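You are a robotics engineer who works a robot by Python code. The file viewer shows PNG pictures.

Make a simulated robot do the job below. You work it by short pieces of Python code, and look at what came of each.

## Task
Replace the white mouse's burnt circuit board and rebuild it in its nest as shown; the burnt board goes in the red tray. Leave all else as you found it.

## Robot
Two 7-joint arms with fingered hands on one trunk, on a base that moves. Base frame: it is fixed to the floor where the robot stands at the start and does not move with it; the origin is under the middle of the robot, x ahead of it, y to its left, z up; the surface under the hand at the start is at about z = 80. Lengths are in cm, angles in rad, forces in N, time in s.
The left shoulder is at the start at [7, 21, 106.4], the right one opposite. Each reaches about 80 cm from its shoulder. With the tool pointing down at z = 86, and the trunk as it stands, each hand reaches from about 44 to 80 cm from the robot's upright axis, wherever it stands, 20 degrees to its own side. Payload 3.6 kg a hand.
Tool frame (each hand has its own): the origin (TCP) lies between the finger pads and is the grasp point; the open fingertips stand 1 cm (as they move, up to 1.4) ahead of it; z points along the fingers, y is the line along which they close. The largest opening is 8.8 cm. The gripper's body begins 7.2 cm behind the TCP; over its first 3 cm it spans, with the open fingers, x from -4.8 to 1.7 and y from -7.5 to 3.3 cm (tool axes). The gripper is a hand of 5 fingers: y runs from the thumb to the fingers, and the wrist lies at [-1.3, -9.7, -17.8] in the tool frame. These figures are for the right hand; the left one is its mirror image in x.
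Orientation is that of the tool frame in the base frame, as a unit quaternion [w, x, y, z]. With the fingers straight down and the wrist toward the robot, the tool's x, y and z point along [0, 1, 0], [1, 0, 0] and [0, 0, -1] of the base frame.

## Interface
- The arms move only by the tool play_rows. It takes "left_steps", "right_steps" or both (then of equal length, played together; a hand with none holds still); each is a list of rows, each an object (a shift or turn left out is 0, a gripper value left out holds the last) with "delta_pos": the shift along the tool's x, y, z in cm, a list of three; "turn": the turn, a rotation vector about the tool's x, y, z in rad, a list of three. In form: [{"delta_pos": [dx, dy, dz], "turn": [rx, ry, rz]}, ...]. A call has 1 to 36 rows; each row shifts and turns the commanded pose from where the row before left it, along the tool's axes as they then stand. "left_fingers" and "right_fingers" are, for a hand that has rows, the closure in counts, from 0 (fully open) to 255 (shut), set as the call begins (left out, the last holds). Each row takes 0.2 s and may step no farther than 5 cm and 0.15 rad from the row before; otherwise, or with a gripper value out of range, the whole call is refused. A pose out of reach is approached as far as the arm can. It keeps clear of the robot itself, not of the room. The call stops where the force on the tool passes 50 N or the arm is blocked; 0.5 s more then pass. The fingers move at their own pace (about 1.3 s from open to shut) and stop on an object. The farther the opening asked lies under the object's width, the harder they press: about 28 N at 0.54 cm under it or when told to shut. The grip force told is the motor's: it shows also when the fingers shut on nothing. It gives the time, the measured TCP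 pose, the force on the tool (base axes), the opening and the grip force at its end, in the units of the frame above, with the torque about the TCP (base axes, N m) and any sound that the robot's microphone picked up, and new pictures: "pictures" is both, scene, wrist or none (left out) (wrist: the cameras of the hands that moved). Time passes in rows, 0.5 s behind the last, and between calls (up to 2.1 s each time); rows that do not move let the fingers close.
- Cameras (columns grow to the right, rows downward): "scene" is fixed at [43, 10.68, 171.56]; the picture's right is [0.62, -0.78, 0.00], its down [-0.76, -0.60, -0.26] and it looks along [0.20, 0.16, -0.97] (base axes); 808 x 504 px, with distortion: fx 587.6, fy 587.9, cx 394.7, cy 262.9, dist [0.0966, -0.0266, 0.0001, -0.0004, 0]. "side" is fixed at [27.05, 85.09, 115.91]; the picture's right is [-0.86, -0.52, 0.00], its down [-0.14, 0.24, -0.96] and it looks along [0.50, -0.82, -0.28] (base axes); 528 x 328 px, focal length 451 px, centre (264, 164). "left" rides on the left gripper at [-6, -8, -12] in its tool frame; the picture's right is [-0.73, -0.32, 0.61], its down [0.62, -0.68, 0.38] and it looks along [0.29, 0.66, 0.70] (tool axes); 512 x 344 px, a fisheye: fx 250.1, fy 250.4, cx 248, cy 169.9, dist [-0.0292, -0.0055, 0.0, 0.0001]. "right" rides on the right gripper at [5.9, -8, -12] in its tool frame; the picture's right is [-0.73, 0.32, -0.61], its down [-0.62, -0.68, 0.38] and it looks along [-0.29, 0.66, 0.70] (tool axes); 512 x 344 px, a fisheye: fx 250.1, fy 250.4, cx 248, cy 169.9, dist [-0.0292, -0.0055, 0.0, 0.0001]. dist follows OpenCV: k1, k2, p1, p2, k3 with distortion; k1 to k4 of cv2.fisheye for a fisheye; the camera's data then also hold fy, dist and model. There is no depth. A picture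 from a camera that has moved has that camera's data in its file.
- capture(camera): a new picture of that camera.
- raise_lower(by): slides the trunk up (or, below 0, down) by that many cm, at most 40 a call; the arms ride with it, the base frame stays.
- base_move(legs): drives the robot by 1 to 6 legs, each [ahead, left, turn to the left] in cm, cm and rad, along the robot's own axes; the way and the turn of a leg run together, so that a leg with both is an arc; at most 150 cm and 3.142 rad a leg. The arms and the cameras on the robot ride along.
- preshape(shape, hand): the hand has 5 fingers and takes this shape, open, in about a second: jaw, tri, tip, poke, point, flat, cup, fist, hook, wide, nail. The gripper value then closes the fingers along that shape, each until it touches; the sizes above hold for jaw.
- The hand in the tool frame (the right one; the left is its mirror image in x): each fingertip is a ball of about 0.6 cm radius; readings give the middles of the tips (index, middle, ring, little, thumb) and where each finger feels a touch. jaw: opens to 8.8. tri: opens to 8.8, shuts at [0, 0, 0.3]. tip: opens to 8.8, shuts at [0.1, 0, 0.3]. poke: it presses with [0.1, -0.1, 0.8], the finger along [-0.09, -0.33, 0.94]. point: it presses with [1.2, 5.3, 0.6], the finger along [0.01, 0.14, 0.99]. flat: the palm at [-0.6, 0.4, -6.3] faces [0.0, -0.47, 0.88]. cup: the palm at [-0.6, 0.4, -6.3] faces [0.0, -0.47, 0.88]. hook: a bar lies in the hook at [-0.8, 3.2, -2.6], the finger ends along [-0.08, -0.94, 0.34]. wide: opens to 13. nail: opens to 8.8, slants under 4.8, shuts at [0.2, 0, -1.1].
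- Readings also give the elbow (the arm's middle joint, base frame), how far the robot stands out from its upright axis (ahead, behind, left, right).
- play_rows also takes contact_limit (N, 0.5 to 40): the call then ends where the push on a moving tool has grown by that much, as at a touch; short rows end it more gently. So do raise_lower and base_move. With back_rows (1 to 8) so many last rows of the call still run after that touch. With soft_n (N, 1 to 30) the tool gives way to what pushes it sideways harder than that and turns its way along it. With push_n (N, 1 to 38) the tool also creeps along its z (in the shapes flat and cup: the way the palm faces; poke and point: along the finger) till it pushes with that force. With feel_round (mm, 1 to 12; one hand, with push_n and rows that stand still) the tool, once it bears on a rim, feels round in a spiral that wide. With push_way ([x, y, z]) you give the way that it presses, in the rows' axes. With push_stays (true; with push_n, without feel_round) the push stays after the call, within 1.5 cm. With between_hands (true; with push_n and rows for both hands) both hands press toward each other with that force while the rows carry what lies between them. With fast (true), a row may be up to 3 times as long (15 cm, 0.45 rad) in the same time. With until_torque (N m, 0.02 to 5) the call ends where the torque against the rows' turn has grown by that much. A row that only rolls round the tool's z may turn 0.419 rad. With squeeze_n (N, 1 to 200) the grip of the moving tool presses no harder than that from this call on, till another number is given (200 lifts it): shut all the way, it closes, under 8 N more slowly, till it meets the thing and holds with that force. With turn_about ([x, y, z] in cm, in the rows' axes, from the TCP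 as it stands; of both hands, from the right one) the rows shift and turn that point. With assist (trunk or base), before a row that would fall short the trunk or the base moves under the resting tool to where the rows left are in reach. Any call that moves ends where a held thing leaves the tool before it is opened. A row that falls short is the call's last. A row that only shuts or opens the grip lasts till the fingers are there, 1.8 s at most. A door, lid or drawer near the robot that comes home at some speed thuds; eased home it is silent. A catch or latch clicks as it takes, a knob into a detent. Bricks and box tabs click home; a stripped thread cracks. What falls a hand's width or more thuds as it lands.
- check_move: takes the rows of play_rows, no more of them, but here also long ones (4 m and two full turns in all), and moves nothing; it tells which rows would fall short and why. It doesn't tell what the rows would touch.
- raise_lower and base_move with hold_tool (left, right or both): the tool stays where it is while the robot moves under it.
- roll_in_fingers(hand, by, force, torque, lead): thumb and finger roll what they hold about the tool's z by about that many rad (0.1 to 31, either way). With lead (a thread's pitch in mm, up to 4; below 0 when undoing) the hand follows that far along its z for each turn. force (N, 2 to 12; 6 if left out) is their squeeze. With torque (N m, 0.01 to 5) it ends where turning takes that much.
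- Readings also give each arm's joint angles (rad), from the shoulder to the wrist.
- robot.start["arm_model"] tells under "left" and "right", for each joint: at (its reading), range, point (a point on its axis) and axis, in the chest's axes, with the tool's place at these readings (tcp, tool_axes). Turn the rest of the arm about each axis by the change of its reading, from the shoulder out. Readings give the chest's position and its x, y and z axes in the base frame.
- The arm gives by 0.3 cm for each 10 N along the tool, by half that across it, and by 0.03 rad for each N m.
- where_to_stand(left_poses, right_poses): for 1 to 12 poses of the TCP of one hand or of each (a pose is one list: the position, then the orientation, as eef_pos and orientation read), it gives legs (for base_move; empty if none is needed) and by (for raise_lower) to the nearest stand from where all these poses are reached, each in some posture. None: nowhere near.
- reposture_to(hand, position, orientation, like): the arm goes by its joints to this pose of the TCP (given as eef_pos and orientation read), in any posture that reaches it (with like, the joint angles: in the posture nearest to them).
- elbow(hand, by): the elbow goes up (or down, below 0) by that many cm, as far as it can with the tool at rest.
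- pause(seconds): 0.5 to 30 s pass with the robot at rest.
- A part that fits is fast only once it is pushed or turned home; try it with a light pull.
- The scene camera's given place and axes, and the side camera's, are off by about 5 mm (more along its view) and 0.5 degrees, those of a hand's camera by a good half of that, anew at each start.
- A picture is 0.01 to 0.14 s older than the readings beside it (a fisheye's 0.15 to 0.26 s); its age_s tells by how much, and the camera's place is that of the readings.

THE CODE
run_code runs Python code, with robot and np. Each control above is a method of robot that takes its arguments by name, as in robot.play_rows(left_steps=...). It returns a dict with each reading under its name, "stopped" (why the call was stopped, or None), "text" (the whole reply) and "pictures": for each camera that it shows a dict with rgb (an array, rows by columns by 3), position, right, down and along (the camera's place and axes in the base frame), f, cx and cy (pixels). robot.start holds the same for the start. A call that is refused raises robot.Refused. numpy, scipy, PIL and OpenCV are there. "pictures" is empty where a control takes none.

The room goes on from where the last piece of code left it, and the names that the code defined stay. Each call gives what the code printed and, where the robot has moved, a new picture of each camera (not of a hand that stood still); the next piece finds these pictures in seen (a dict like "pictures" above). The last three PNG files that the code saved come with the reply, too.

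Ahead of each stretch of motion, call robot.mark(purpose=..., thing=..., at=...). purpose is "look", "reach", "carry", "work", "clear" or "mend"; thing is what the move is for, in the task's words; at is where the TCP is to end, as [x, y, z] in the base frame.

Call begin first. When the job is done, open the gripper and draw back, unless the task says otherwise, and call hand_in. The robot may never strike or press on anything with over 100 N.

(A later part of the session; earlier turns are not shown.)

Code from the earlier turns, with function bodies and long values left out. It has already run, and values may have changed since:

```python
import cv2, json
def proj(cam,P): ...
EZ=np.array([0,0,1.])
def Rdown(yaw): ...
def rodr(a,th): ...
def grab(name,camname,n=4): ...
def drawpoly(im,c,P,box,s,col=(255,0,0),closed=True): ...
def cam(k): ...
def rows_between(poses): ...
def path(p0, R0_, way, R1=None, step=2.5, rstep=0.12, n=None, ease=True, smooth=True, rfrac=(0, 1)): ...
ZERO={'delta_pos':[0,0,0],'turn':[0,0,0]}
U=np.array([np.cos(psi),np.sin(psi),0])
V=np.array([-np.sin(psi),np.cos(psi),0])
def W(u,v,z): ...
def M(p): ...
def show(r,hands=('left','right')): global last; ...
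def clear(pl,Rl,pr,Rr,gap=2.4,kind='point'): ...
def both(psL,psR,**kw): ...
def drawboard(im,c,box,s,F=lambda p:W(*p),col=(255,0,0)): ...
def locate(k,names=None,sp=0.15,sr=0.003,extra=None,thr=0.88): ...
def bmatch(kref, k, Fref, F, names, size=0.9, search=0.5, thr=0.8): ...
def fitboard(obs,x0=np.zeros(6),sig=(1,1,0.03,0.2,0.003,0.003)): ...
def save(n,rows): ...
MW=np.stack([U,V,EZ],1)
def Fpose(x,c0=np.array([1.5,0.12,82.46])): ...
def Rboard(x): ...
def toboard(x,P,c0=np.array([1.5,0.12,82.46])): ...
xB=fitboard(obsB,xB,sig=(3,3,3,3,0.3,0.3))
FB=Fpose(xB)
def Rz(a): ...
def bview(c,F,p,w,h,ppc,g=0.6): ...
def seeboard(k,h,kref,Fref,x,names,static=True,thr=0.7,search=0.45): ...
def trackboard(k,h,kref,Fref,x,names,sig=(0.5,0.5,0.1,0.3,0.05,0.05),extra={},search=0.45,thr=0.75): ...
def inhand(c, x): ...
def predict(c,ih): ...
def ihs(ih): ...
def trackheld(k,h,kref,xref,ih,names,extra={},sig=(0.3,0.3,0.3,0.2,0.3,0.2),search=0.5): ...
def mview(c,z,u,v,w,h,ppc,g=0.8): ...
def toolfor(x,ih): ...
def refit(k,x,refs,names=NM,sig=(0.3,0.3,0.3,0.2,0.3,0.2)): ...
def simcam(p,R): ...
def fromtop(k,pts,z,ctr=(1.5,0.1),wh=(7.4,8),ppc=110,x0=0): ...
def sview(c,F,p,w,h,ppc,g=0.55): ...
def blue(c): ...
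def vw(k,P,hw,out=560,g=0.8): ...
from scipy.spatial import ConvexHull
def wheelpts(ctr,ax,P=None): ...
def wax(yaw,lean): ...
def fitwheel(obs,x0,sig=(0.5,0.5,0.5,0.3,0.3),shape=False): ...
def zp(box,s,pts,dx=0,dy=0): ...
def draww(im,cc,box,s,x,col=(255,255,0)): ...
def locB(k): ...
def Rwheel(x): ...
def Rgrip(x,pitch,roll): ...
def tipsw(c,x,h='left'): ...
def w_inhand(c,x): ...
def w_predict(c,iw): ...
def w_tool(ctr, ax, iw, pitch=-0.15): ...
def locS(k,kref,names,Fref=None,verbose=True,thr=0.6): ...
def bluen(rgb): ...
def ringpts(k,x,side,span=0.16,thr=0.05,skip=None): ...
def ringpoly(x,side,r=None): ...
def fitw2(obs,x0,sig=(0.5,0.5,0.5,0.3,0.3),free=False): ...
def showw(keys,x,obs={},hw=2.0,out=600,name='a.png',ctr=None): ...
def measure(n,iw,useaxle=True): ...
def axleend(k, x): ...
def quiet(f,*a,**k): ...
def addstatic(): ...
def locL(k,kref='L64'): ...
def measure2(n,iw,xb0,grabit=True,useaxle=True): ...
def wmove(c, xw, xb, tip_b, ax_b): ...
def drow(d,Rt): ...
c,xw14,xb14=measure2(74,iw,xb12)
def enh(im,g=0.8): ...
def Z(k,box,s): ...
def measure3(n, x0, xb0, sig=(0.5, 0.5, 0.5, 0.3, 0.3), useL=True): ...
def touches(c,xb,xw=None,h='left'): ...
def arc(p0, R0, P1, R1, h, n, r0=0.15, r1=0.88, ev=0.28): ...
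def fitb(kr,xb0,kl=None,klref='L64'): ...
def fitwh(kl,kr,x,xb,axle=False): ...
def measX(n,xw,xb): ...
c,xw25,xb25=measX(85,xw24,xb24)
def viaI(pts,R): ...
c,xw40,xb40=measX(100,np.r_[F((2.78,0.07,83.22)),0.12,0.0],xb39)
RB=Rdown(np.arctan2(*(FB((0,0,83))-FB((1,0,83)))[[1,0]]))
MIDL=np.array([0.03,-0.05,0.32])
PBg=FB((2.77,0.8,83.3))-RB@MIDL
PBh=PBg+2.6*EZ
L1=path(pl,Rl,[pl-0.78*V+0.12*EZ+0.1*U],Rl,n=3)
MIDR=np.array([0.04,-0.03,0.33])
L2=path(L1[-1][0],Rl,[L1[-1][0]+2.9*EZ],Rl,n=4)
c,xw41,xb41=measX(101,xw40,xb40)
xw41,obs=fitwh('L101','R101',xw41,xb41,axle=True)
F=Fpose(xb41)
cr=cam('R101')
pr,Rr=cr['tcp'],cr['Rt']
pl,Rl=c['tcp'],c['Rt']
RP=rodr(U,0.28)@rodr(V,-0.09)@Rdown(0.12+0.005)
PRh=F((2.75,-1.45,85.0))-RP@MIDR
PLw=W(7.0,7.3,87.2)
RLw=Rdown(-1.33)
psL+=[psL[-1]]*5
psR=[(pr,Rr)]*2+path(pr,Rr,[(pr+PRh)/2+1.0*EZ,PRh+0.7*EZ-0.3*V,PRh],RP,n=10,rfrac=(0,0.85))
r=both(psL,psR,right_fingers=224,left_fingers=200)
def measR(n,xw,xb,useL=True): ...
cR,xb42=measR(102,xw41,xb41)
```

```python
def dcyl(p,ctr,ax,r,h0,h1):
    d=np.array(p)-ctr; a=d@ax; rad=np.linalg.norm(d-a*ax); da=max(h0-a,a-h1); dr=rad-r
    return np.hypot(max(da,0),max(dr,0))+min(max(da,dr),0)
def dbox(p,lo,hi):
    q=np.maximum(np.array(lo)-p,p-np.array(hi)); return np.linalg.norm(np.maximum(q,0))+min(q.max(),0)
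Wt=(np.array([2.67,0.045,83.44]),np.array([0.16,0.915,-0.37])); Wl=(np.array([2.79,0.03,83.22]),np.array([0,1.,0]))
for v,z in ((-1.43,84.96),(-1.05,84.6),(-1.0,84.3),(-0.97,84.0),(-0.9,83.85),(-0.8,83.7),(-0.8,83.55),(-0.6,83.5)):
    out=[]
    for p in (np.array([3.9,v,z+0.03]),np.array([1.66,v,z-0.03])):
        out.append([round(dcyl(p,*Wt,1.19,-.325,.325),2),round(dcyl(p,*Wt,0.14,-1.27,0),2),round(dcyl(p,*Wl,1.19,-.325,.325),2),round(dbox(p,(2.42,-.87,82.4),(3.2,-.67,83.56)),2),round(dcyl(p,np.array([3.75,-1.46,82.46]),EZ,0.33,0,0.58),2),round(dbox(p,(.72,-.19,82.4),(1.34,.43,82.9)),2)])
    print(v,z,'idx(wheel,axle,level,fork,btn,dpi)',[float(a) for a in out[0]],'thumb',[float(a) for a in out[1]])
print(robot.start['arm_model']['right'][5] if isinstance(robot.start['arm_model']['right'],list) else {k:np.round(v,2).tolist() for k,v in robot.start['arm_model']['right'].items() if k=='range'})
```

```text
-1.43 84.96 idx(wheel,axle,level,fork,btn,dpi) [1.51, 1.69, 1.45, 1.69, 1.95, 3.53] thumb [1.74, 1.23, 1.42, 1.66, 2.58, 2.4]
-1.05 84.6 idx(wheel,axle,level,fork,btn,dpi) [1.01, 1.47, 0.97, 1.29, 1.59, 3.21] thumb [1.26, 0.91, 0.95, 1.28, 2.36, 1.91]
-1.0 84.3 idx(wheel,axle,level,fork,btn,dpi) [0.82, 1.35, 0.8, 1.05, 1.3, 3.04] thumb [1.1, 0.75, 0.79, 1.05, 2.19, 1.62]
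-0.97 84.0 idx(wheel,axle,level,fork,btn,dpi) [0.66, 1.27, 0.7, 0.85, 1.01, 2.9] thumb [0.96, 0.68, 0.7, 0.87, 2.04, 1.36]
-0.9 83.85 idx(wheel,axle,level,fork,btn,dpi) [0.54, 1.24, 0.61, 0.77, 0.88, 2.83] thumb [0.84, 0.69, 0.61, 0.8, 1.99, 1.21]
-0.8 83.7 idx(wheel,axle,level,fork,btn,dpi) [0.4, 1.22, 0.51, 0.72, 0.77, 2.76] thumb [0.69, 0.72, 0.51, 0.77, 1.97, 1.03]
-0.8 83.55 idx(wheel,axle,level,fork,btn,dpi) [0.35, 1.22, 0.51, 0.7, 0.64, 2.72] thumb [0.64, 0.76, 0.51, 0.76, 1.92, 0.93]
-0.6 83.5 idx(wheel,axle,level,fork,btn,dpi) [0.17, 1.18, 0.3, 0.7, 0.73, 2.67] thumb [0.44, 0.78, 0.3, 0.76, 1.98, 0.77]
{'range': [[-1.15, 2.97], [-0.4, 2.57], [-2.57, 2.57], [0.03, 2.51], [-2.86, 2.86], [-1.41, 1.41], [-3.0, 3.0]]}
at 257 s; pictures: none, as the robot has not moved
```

```python
F=Fpose(xb42); Rr=cR['Rt']; tm=np.array([-0.02,-0.07,0.29])
def viaR(pts,R): return [F(p)-R@tm for p in pts]
ps=path(cR['tcp'],Rr,viaR([(2.79,-1.05,84.6),(2.8,-0.96,84.15),(2.8,-0.84,83.8)],Rr),Rr,n=8)
robot.mark(purpose='mend',thing='scroll wheel',at=[float(a) for a in ps[-1][0]])
r=robot.play_rows(right_steps=rows_between(ps)+[ZERO]*2,contact_limit=3); show(r,('right',))
xl=np.r_[F((2.79,0.03,83.22)),0.12,0.0]
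cR,xb43=measR(103,xl,xb42)
```

```text
t 258.9 stopped: None
  right [58.93, 18.35, 84.09] M [ 2.8  -0.81 84.09] [-0.075, 0.658, 0.738, 0.129] F [-0.3, 0.1, -0.1] T [-0.01, 0.0, -0.01] gap 1.06 grip 0.0 q [1.206, 0.346, -1.752, 2.114, -2.782, 1.237, -1.403]
  | left_mean force: [0.37, -0.02, 0.36]
  | right_mean force: [0.23, 0.15, -0.64]
L103 10 med 0.28 corr [ 0.083 -0.008 -0.084 -0.003 -0.003  0.002] sd [0.01 0.01 0.02] tcp M [ 7.04  7.39 87.42]
R103 20 med 0.22 corr [ 0.05   0.034 -0.075  0.     0.    -0.   ] sd [0.01 0.01 0.02] tcp M [ 2.79 -0.84 84.14]
board [-0.074  0.012 -0.096 -0.02   0.001  0.02 ] sd [0.01  0.008 0.016 0.004 0.007 0.008] res 2.0 {'R103': ['RL', 'RR', 'sR', 'pRL', 'sL', 'dpi'], 'L103': ['pRL', 'RL', 'sL']}
tips [[3.94, -0.75, 84.0], [1.68, -0.8, 84.0]]
0 tip [-0.04, 1.05, 0.39] touch None 
4 tip [-0.01, -1.19, 0.14] touch None
at 259 s; pictures: scene, right, side, a.png
```

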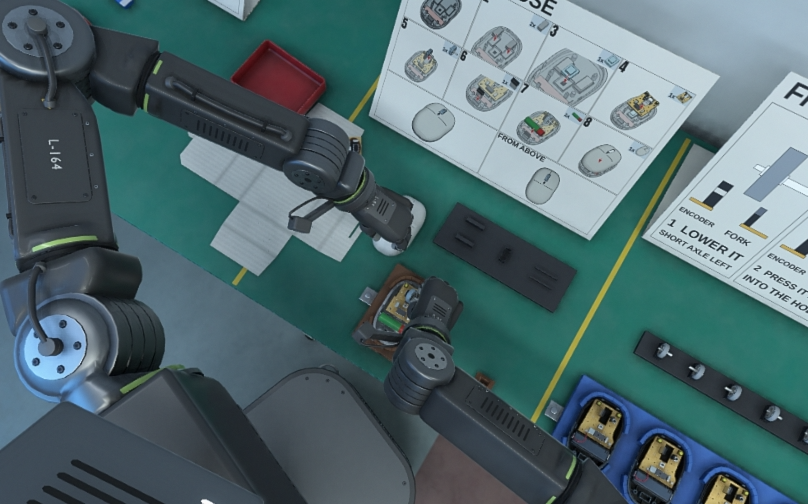

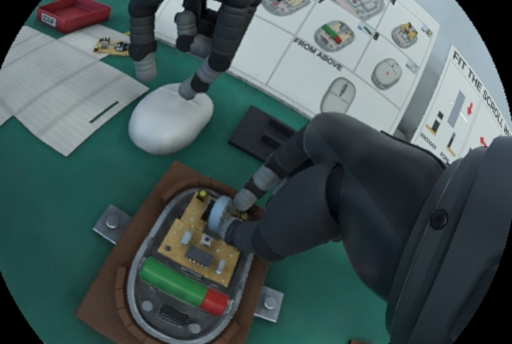

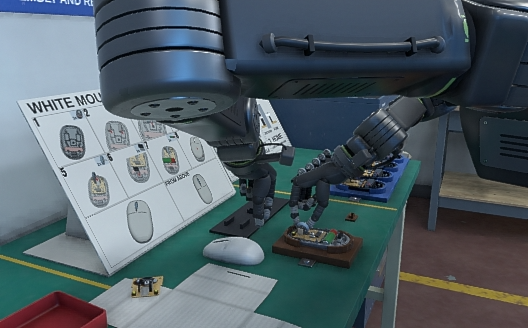

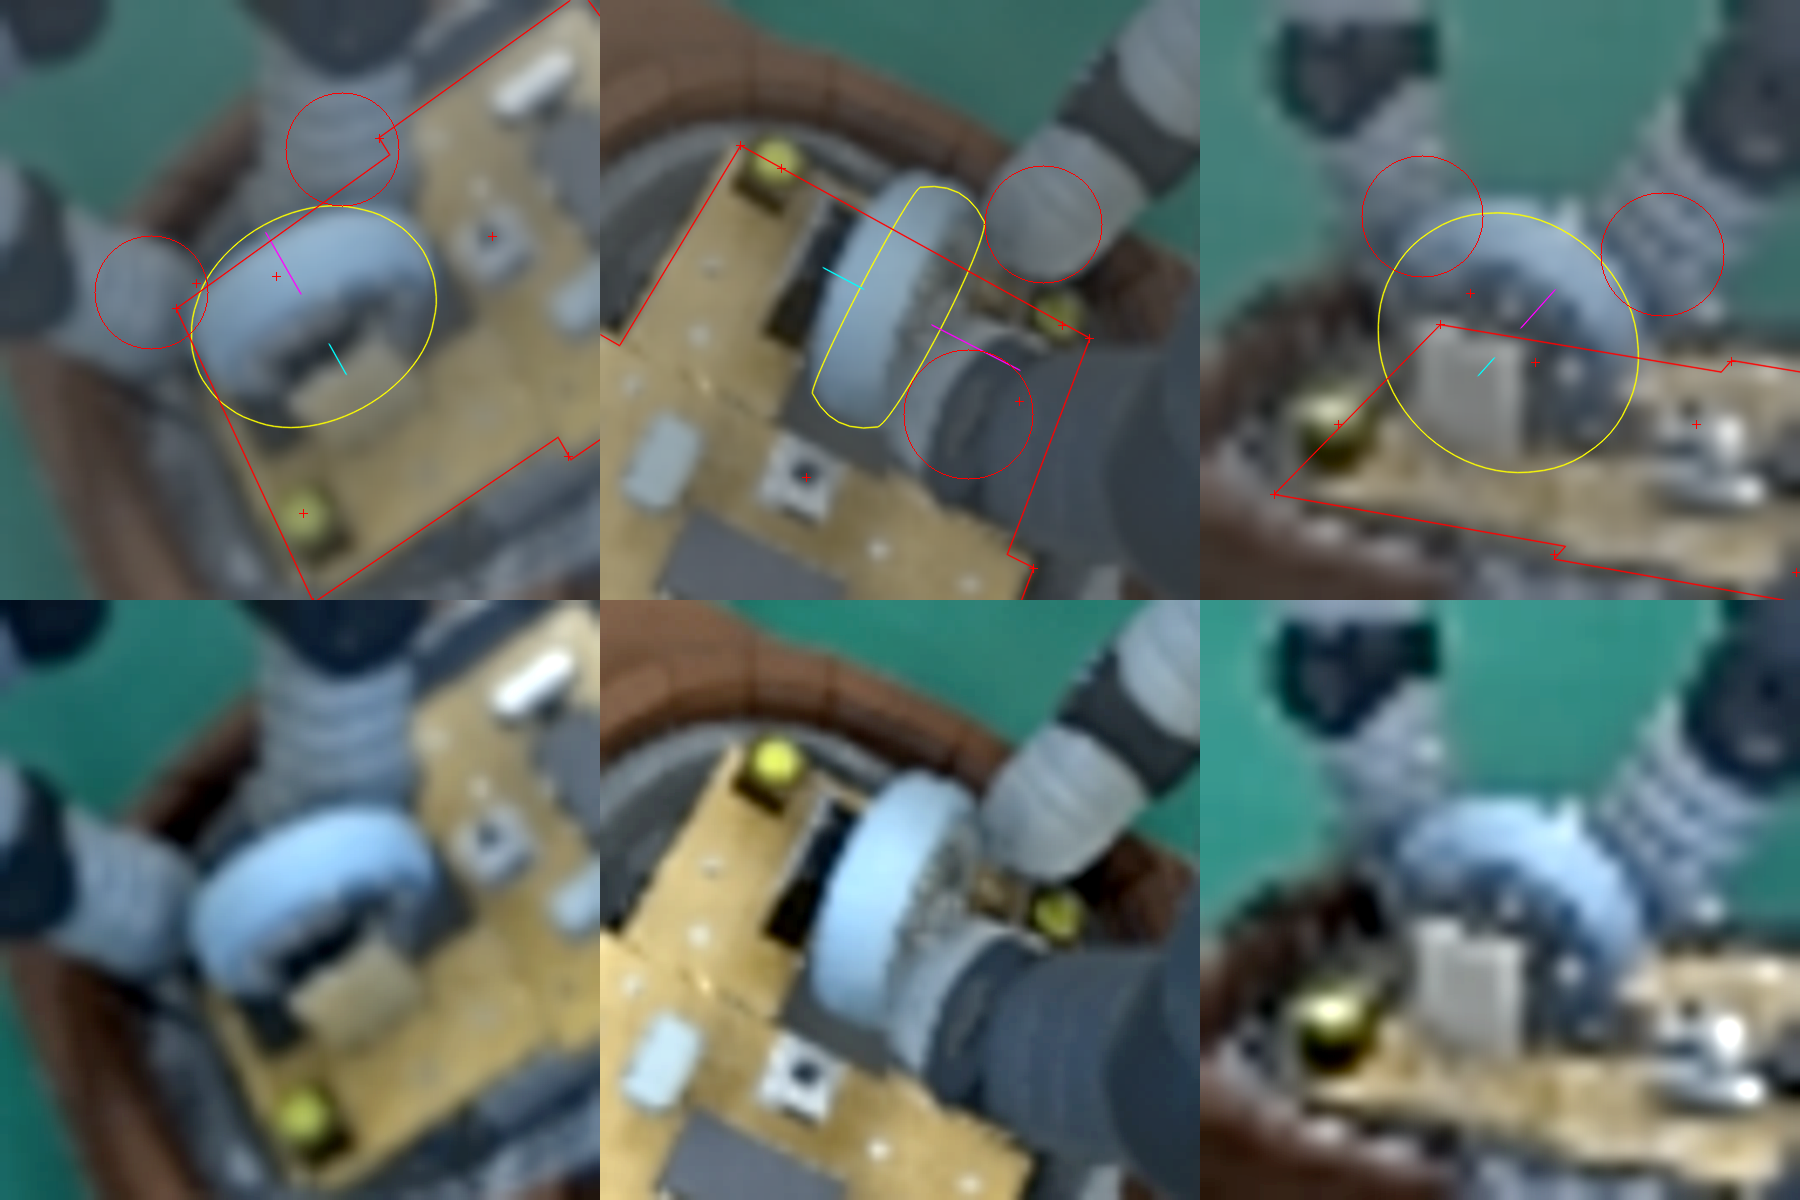

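```python
def fitb2(kr,kl,xb0):
    xb=np.array(xb0,float)
    for it in range(2):
        ob={kr:bmatch('R102',kr,Fpose(xb42),Fpose(xb),['bL','RL','RR','pRL','sL','FL'],thr=0.8,size=0.8,search=0.35),kl:bmatch('L102',kl,Fpose(xb42),Fpose(xb),['pRL','RL','sL','bL','FL'],thr=0.8,size=0.8,search=0.35)}
        xb=(quiet if it==0 else (lambda f,*a,**k:f(*a,**k)))(fitboard,ob,xb0,sig=(0.3,0.3,0.1,0.1,0.05,0.05))
    return xb
def silpts(k,x,n=40,span=0.25):
    # edge of the blue tyre along the outline's normals
    cc=cam(k); Bn=bluen(cc['rgb']); P=proj(cc,wheelpts(x[:3],wax(x[3],x[4]))); H=P[ConvexHull(P).vertices]; H=np.r_[H,H[:1]]
    d=np.r_[0,np.cumsum(np.linalg.norm(np.diff(H,axis=0),axis=1))]; s=np.linspace(0,d[-1],n,endpoint=False); g=lambda s:np.stack([np.interp(s%d[-1],d,H[:,i]) for i in (0,1)],-1)
    ppc=cc['f']/np.linalg.norm(x[:3]-cc['position']); out=[]; rr=np.linspace(-span,span,41)*ppc
    for t in s:
        p=g(t); tg=g(t+1)-g(t-1); nr=np.array([tg[1],-tg[0]]); nr/=np.linalg.norm(nr)
        if nr@(p-H.mean(0))<0: nr=-nr
        uv=(p+rr[:,None]*nr).astype(np.float32); pr=cv2.remap(Bn,uv[None,:,0],uv[None,:,1],cv2.INTER_CUBIC)[0]; gr=-np.convolve(np.gradient(pr),np.ones(7)/7,'same'); i=gr[3:-3].argmax()+3
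        if 4<i<36 and pr[max(0,i-9)]-pr[min(40,i+9)]>0.09 and pr[max(0,i-9)]>0.1: out.append(uv[i])
    return np.array(out)
def fitwR(kl,kr,x,xb,verbose=True):
    for it in range(6):
        obs={kr:dict(sil=silpts(kr,x)),kl:dict(sil=silpts(kl,x),ringL=ringpts(kl,x,1))}
        x=quiet(fitw2,obs,x,sig=(0.2,0.2,0.2,0.15,0.15))
    ax=wax(x[3],x[4]); print('wheel',toboard(xb,x[:3]).round(2),'axis',(MW.T@Rboard(xb).T@ax).round(3),'tip',toboard(xb,x[:3]+0.77*ax).round(2),'end',toboard(xb,x[:3]-1.27*ax).round(2),[len(obs[k]['sil']) for k in (kl,kr)]); return x,obs
def measR(n,xw,xb,grabit=True):
    kl,kr,kd='L%d'%n,'R%d'%n,'D%d'%n
    if grabit: grab(kl,'left',n=8); grab(kr,'right',n=8); grab(kd,'side',n=6)
    locate(kl); c=locate(kr); xb=fitb2(kr,kl,xb); xw,obs=fitwR(kl,kr,xw,xb)
    if grabit:
        tips=[c['tcp']+c['Rt']@np.array(t) for t in ([-0.02,1.06,0.36],[0,-1.18,0.22])]
        print('tips',[toboard(xb,t).round(2).tolist() for t in tips]); touches(c,xb,h='right')
    quiet(showw,[kl,kr,kd],xw,obs,hw=2.3); return c,xw,xb
_,xw42,_x=measR(102,xw41,xb42,False); cR,xw43,xb43=measR(103,xw42,xb42,False)
Rt=cR['Rt']
robot.mark(purpose='mend',thing='scroll wheel',at=[float(a) for a in cR['tcp']+0.12*V-0.3*EZ])
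r=robot.play_rows(right_steps=[drow(0.03*V-0.07*EZ,Rt)]*4+[ZERO]*2,contact_limit=3); show(r,('right',))
cR,xw44,xb44=measR(104,(xw43+xl)/2,xb43)
```

```text
L102 11 med 0.30 corr [ 0.12   0.029 -0.078 -0.003 -0.003  0.002] sd [0.01 0.01 0.02] tcp M [ 7.08  7.44 87.41]
R102 20 med 0.16 corr [-0.054  0.066 -0.073  0.     0.001  0.   ] sd [0.01 0.01 0.02] tcp M [ 2.76 -1.44 85.2 ]
board [-0.042  0.029 -0.035  0.002 -0.004  0.   ] sd [0.011 0.007 0.032 0.004 0.015 0.007] res 0.0 {'R102': ['bL', 'RL', 'RR', 'pRL', 'sL', 'FL'], 'L102': ['pRL', 'RL', 'sL', 'bL', 'FL']}
wheel [ 2.62  0.12 83.63] axis [ 0.215  0.898 -0.383] tip [ 2.79  0.81 83.33] end [ 2.35 -1.02 84.12] [31, 31]
L103 10 med 0.28 corr [ 0.083 -0.008 -0.084 -0.003 -0.003  0.002] sd [0.01 0.01 0.02] tcp M [ 7.04  7.39 87.42]
R103 20 med 0.22 corr [ 0.05   0.034 -0.075  0.     0.    -0.   ] sd [0.01 0.01 0.02] tcp M [ 2.79 -0.84 84.14]
board [-0.049  0.034 -0.068 -0.002 -0.01   0.006] sd [0.012 0.007 0.03  0.004 0.013 0.007] res 0.19 {'R103': ['bL', 'RL', 'RR', 'pRL', 'sL', 'FL'], 'L103': ['pRL', 'RL', 'sL', 'bL']}
wheel [ 2.56  0.15 83.75] axis [ 0.152  0.937 -0.316] tip [ 2.68  0.87 83.51] end [ 2.37 -1.04 84.16] [27, 27]
t 260.3 stopped: None
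  right [59.07, 18.26, 83.98] M [ 2.93 -0.92 83.98] [-0.075, 0.658, 0.738, 0.129] F [-0.4, -0.5, 0.5] T [-0.01, 0.01, -0.03] gap 1.06 grip 0.1 q [1.204, 0.346, -1.754, 2.108, -2.787, 1.232, -1.405]
  | left_mean force: [-0.08, -0.2, -0.38]
  | right_mean force: [-0.29, -0.51, 0.26]
  | right_touch: [-, -, -, -, [0.19, -0.83, 0.4]]
L104 10 med 0.26 corr [ 0.083 -0.01  -0.082 -0.003 -0.003  0.002] sd [0.01 0.01 0.02] tcp M [ 7.04  7.39 87.42]
R104 21 med 0.20 corr [-0.031  0.125 -0.154  0.     0.001 -0.   ] sd [0.01 0.01 0.02] tcp M [ 2.85 -0.85 83.95]
board [-0.004  0.039 -0.079  0.018  0.004  0.004] sd [0.012 0.007 0.029 0.004 0.013 0.007] res 0.46 {'R104': ['bL', 'RL', 'RR', 'pRL', 'sL', 'FL'], 'L104': ['pRL', 'RL', 'sL', 'bL']}
wheel [2.650e+00 3.000e-02 8.346e+01] axis [ 0.154  0.977 -0.15 ] tip [ 2.77  0.78 83.34] end [ 2.45 -1.21 83.65] [27, 39]
tips [[3.92, -0.86, 83.79], [1.68, -0.8, 83.72]]
0 tip [-0.04, 1.05, 0.39] touch None 
4 tip [-0.01, -1.19, 0.14] touch [ 2.05 -0.58 83.63]
at 260 s; pictures: scene, side, a.png
```

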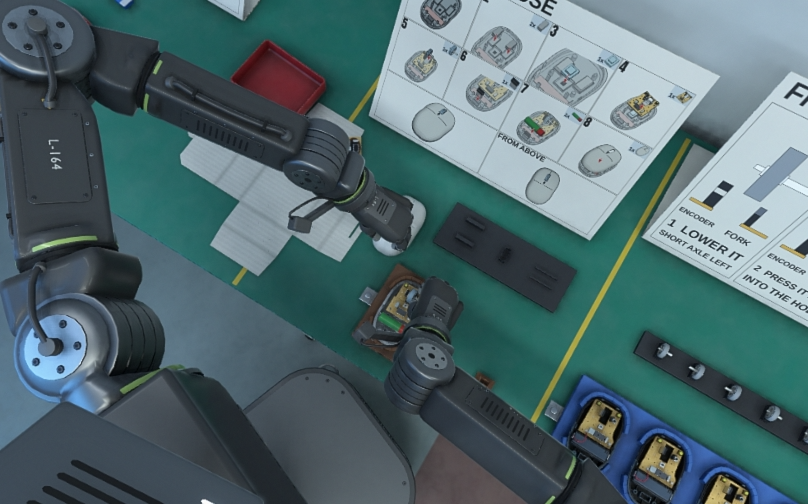

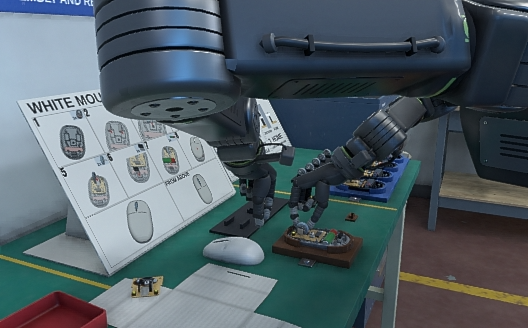

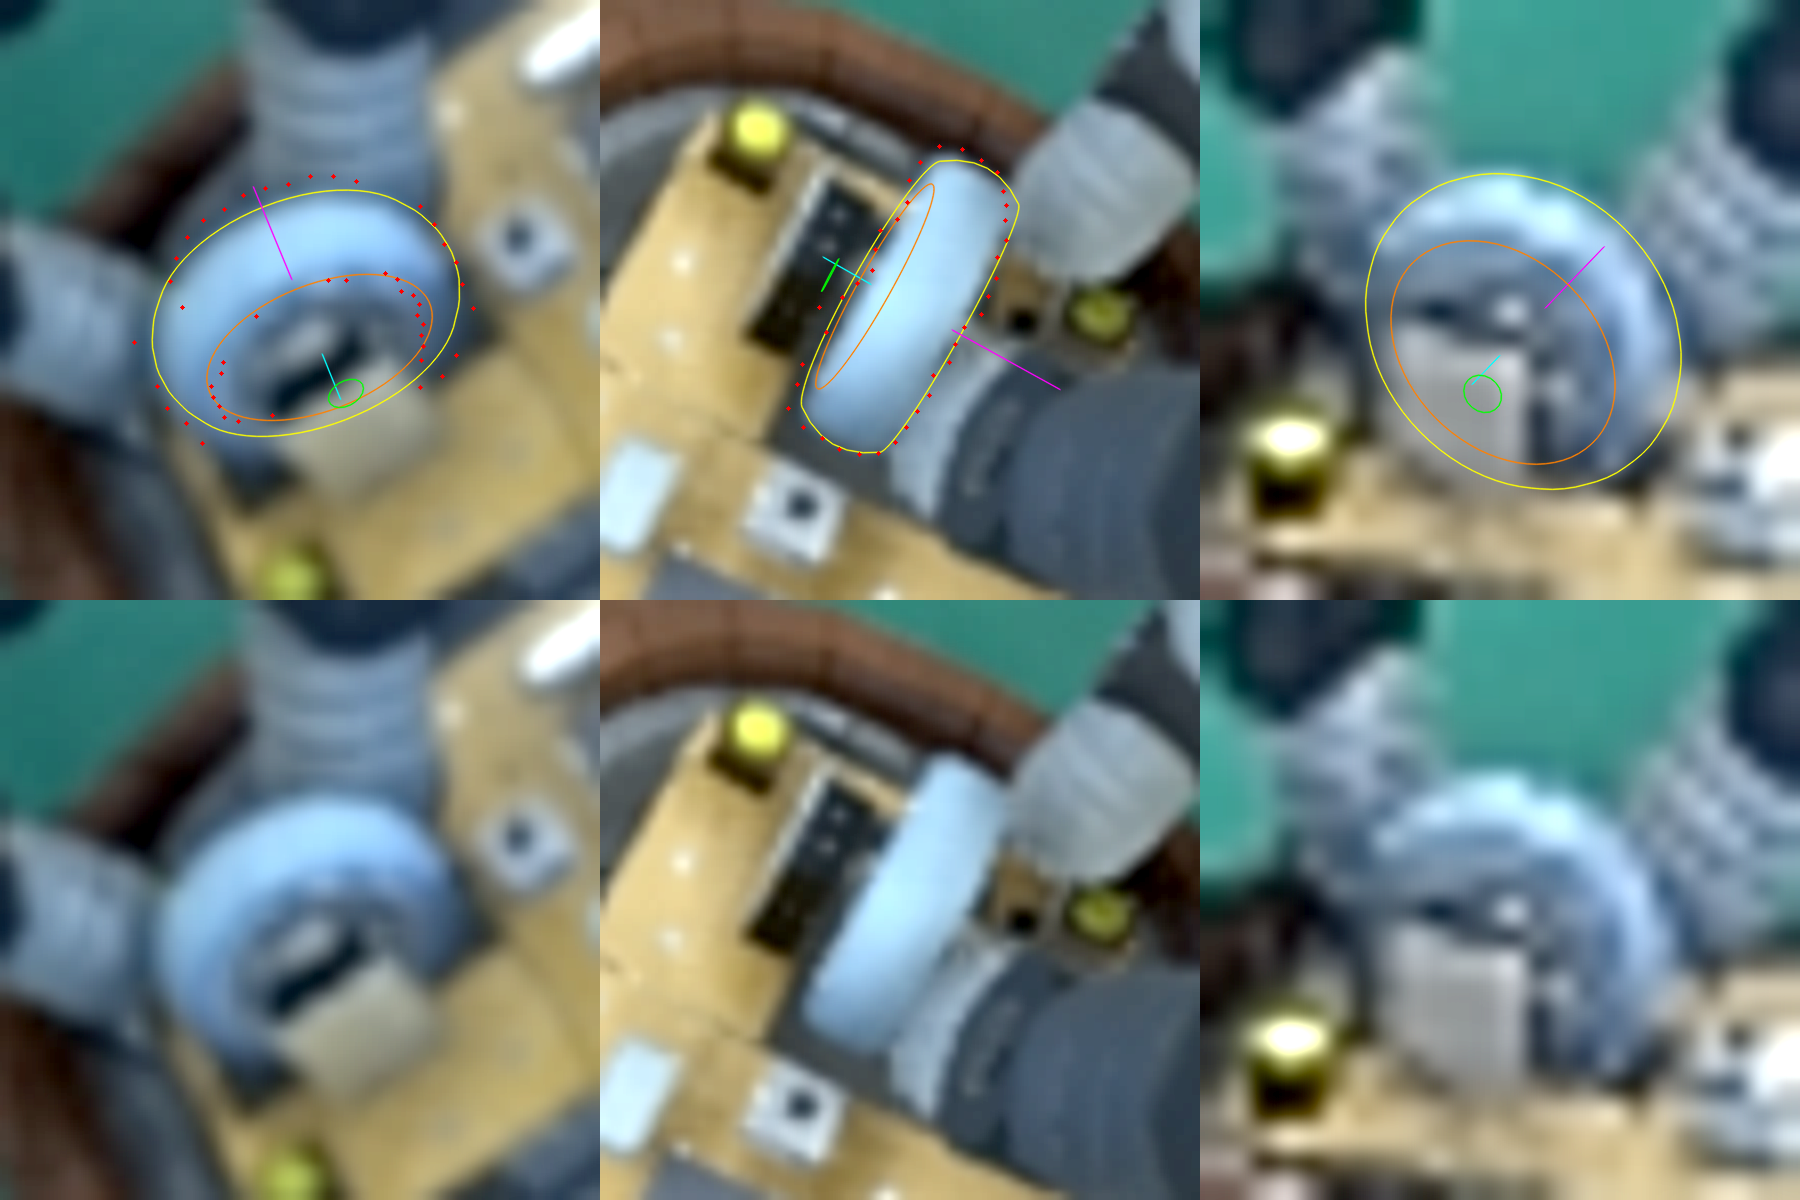

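```python
def over(n,cands,xb,hw=2.2):
    ims=[];raw=[]; F=Fpose(xb)
    for k in ('L%d'%n,'R%d'%n,'D%d'%n):
        cc,b2,s2,im=vw(k,F((2.8,0.1,83.3)),hw,600,1.0); im=enh(im,0.9); raw.append(im.copy())
        for (p,yaw,lean),col in zip(cands,((255,255,0),(255,0,0),(0,255,0))):
            x=np.r_[F(p),0.12+xb[3]+yaw,lean]; P=wheelpts(x[:3],wax(x[3],x[4])); drawpoly(im,cc,P[ConvexHull(proj(cc,P)).vertices],b2,s2,col)
            if k[0]!='R': drawpoly(im,cc,ringpoly(x,1),b2,s2,col)
        drawpoly(im,cc,[F(p) for p in ((2.33,0.68,83.63),(3.21,0.68,83.63),(3.21,1.03,83.63),(2.33,1.03,83.63))],b2,s2,(0,255,255)); ims.append(im)
    save('a.png',[ims,raw])
xb44b=xb44.copy(); xb44b[2]=-0.03
over(104,[((2.79,0.03,83.22),0,0),((2.7,0.03,83.42),-0.13,-0.3)],xb44b)
```

```text
at 260 s; pictures: a.png
```

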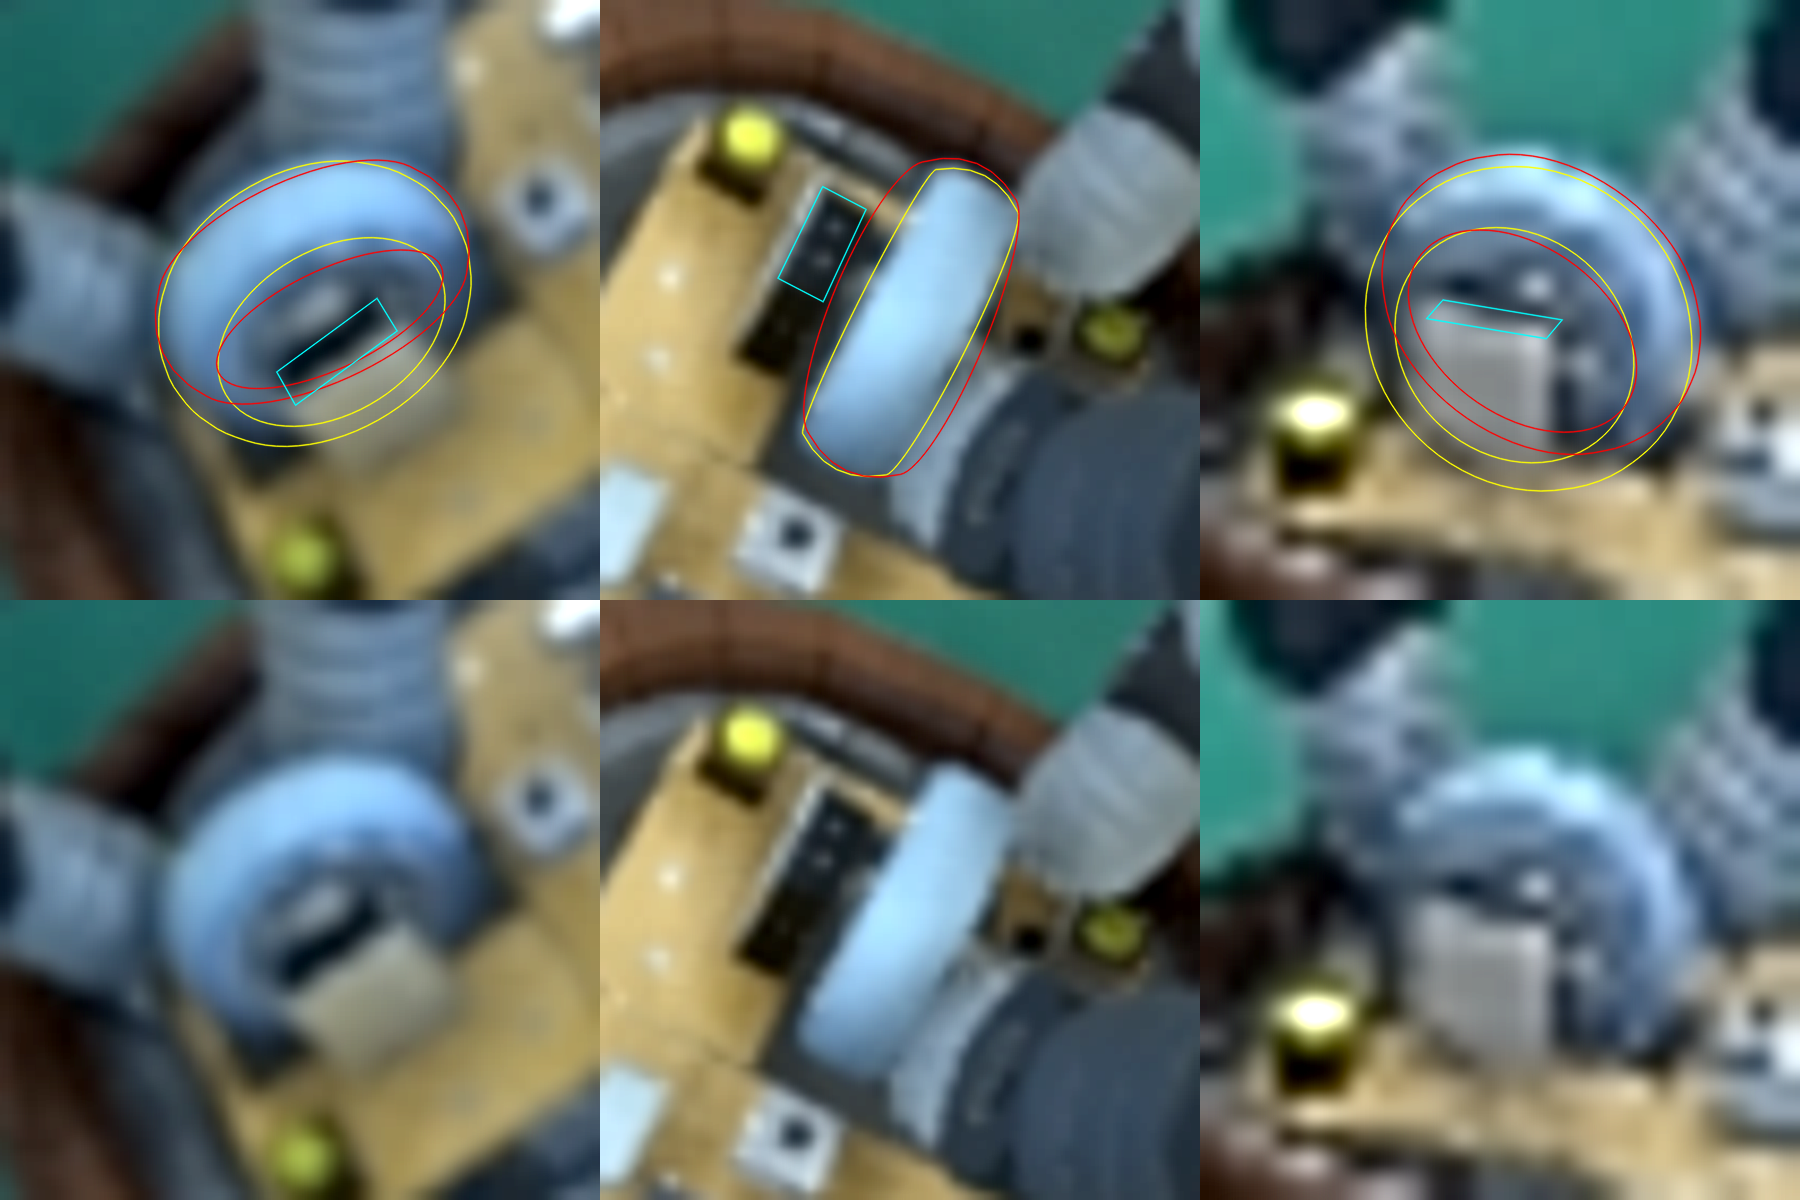

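```python
Rt=cR['Rt']
robot.mark(purpose='work',thing='scroll wheel',at=[float(a) for a in cR['tcp']+0.35*V-0.3*EZ-0.1*U])
rows=[drow(-0.06*U-0.09*EZ,Rt)]*2+[drow(0.08*V-0.03*EZ,Rt)]*7+[ZERO]*2
r=robot.play_rows(right_steps=rows,contact_limit=7); show(r,('right',))
def measO(n,xb,cands):
    kl,kr,kd='L%d'%n,'R%d'%n,'D%d'%n
    grab(kl,'left',n=8); grab(kr,'right',n=8); grab(kd,'side',n=6)
    locate(kl); c=locate(kr); xb=fitb2(kr,kl,xb)
    tips=[c['tcp']+c['Rt']@np.array(t) for t in ([-0.02,1.06,0.36],[0,-1.18,0.22])]
    print('tips',[toboard(xb,t).round(2).tolist() for t in tips]); touches(c,xb,h='right'); over(n,cands,xb); return c,xb
cR,xb45=measO(105,xb44b,[((2.79,0.03,83.22),0,0),((2.79,0.14,83.22),0,0)])
```

```text
t 262.6 stopped: stopped in row 9 (right hand): the force on the tool changed by as much as was asked; the commanded pose now lies on the row's line, as far along as the tool got
  right [59.02, 18.42, 83.66] M [ 2.9  -0.75 83.66] [-0.075, 0.658, 0.738, 0.129] F [0.7, -2.6, 2.5] T [0.0, 0.0, 0.0] gap 0.92 grip 0.0 q [1.199, 0.339, -1.758, 2.105, -2.793, 1.236, -1.401]
  | right_touch: [[0.5, 1.05, 0.5], -, -, -, [-0.18, -1.26, 0.76]]
  | stopped in row 9 (right hand): the force on the tool changed by as much as was asked; the commanded pose now lies on the row's line, as far along as the tool got
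L105 10 med 0.25 corr [ 0.085 -0.014 -0.085 -0.003 -0.003  0.002] sd [0.01 0.01 0.02] tcp M [ 7.02  7.37 87.43]
R105 21 med 0.28 corr [-0.125  0.122 -0.051 -0.001  0.001 -0.   ] sd [0.01 0.01 0.02] tcp M [ 2.73 -0.67 83.73]
board [-0.036  0.099 -0.053  0.015  0.001  0.008] sd [0.012 0.007 0.028 0.004 0.012 0.006] res 0.39 {'R105': ['bL', 'RL', 'RR', 'pRL', 'sL', 'FL'], 'L105': ['pRL', 'RL', 'sL', 'bL']}
tips [[3.83, -0.75, 83.55], [1.59, -0.69, 83.47]]
0 tip [0.12, 1.04, 0.28] touch [ 3.84 -0.21 83.56] 
4 tip [-0.04, -1.09, 0.21] touch [ 1.56 -0.71 82.9 ]
at 263 s; pictures: scene, side, a.png
```

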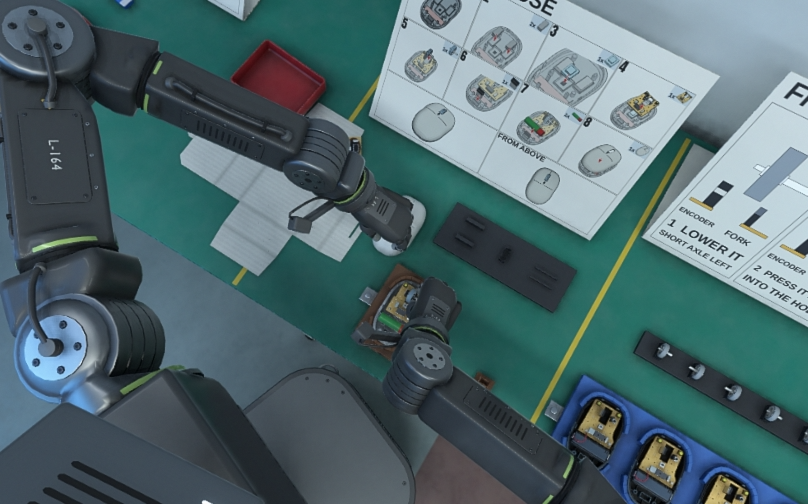

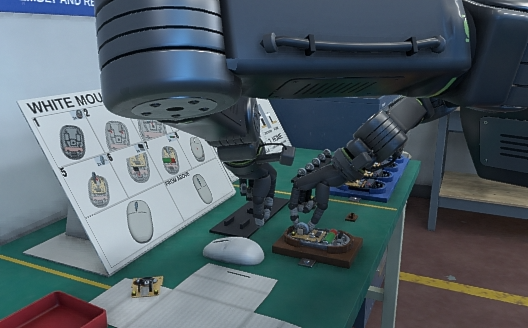

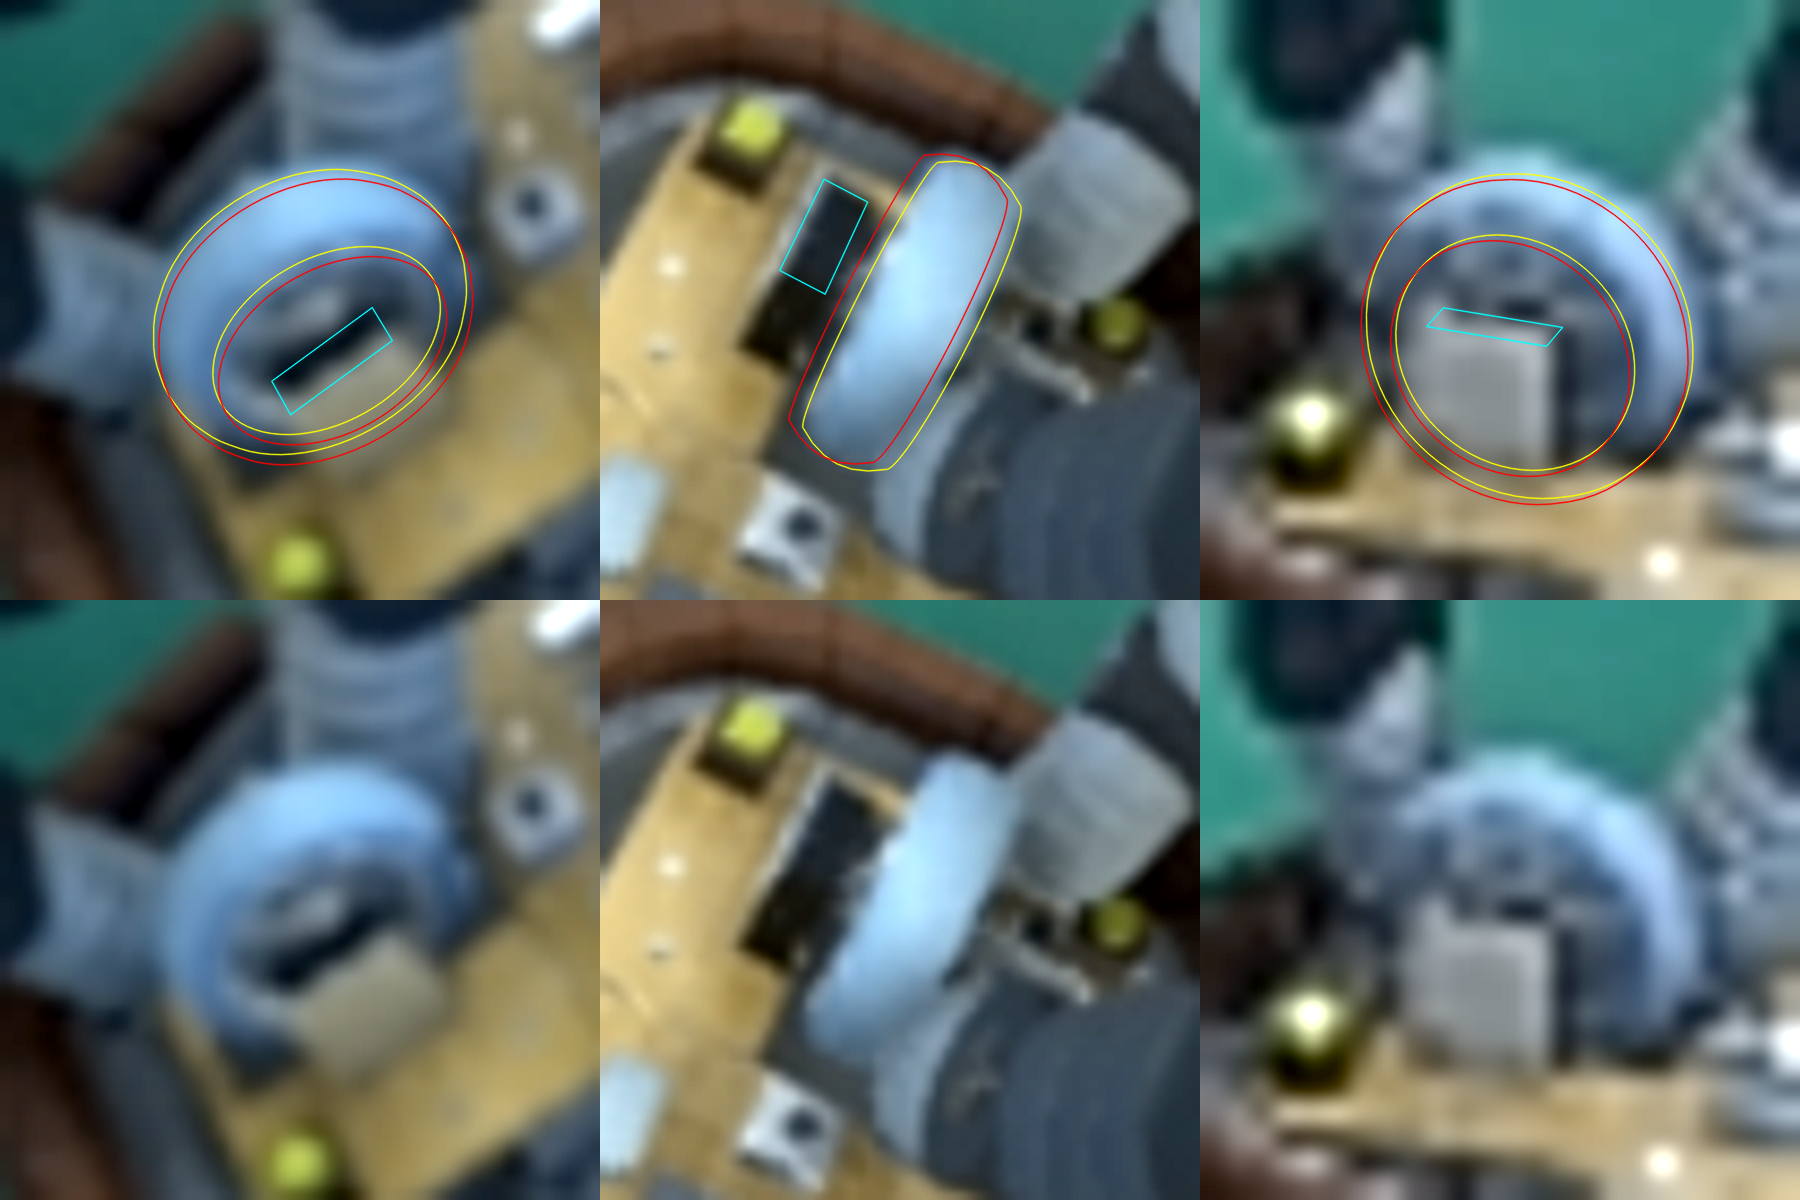

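```python
Rt=cR['Rt']
robot.mark(purpose='work',thing='scroll wheel',at=[float(a) for a in cR['tcp']+0.4*V])
rows=[drow(0.1*V+0.02*U,Rt)]*3+[drow(0.1*V,Rt)]*3+[ZERO]*3
r=robot.play_rows(right_steps=rows,contact_limit=10); show(r,('right',))
cR,xb46=measO(106,xb45,[((2.79,0.03,83.22),0,0),((2.79,0.14,83.22),0,0)])
```

```text
t 264.6 stopped: stopped in row 7 (right hand): the force on the tool changed by as much as was asked; the commanded pose now lies on the row's line, as far along as the tool got
  right [58.82, 18.6, 83.79] M [ 2.72 -0.55 83.79] [-0.074, 0.661, 0.736, 0.126] F [-1.0, -7.6, 1.1] T [0.0, -0.05, -0.05] gap 1.07 grip 4.2 q [1.197, 0.325, -1.758, 2.1, -2.791, 1.253, -1.396]
  | right_touch: [[0.34, 0.94, 0.42], -, -, -, [-0.1, -0.66, 0.29]]
  | stopped in row 7 (right hand): the force on the tool changed by as much as was asked; the commanded pose now lies on the row's line, as far along as the tool got
L106 10 med 0.34 corr [ 0.026 -0.054 -0.246 -0.002 -0.003  0.002] sd [0.01 0.01 0.02] tcp M [ 6.99  7.32 87.44]
R106 21 med 0.19 corr [ 0.058  0.148 -0.223 -0.    -0.001 -0.001] sd [0.01 0.01 0.02] tcp M [ 2.74 -0.47 83.69]
board [-0.059  0.068 -0.065  0.035 -0.005  0.011] sd [0.011 0.007 0.027 0.004 0.012 0.007] res 0.53 {'R106': ['bL', 'RL', 'RR', 'pRL', 'sL', 'FL'], 'L106': ['pRL', 'RL', 'sL', 'bL']}
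tips [[3.85, -0.57, 83.52], [1.61, -0.46, 83.44]]
0 tip [0.06, 0.95, 0.29] touch [ 3.75 -0.2  83.55] 
4 tip [-0.16, -0.97, 0.21] touch [ 2.13 -0.56 83.4 ]
at 265 s; pictures: scene, side, a.png
```

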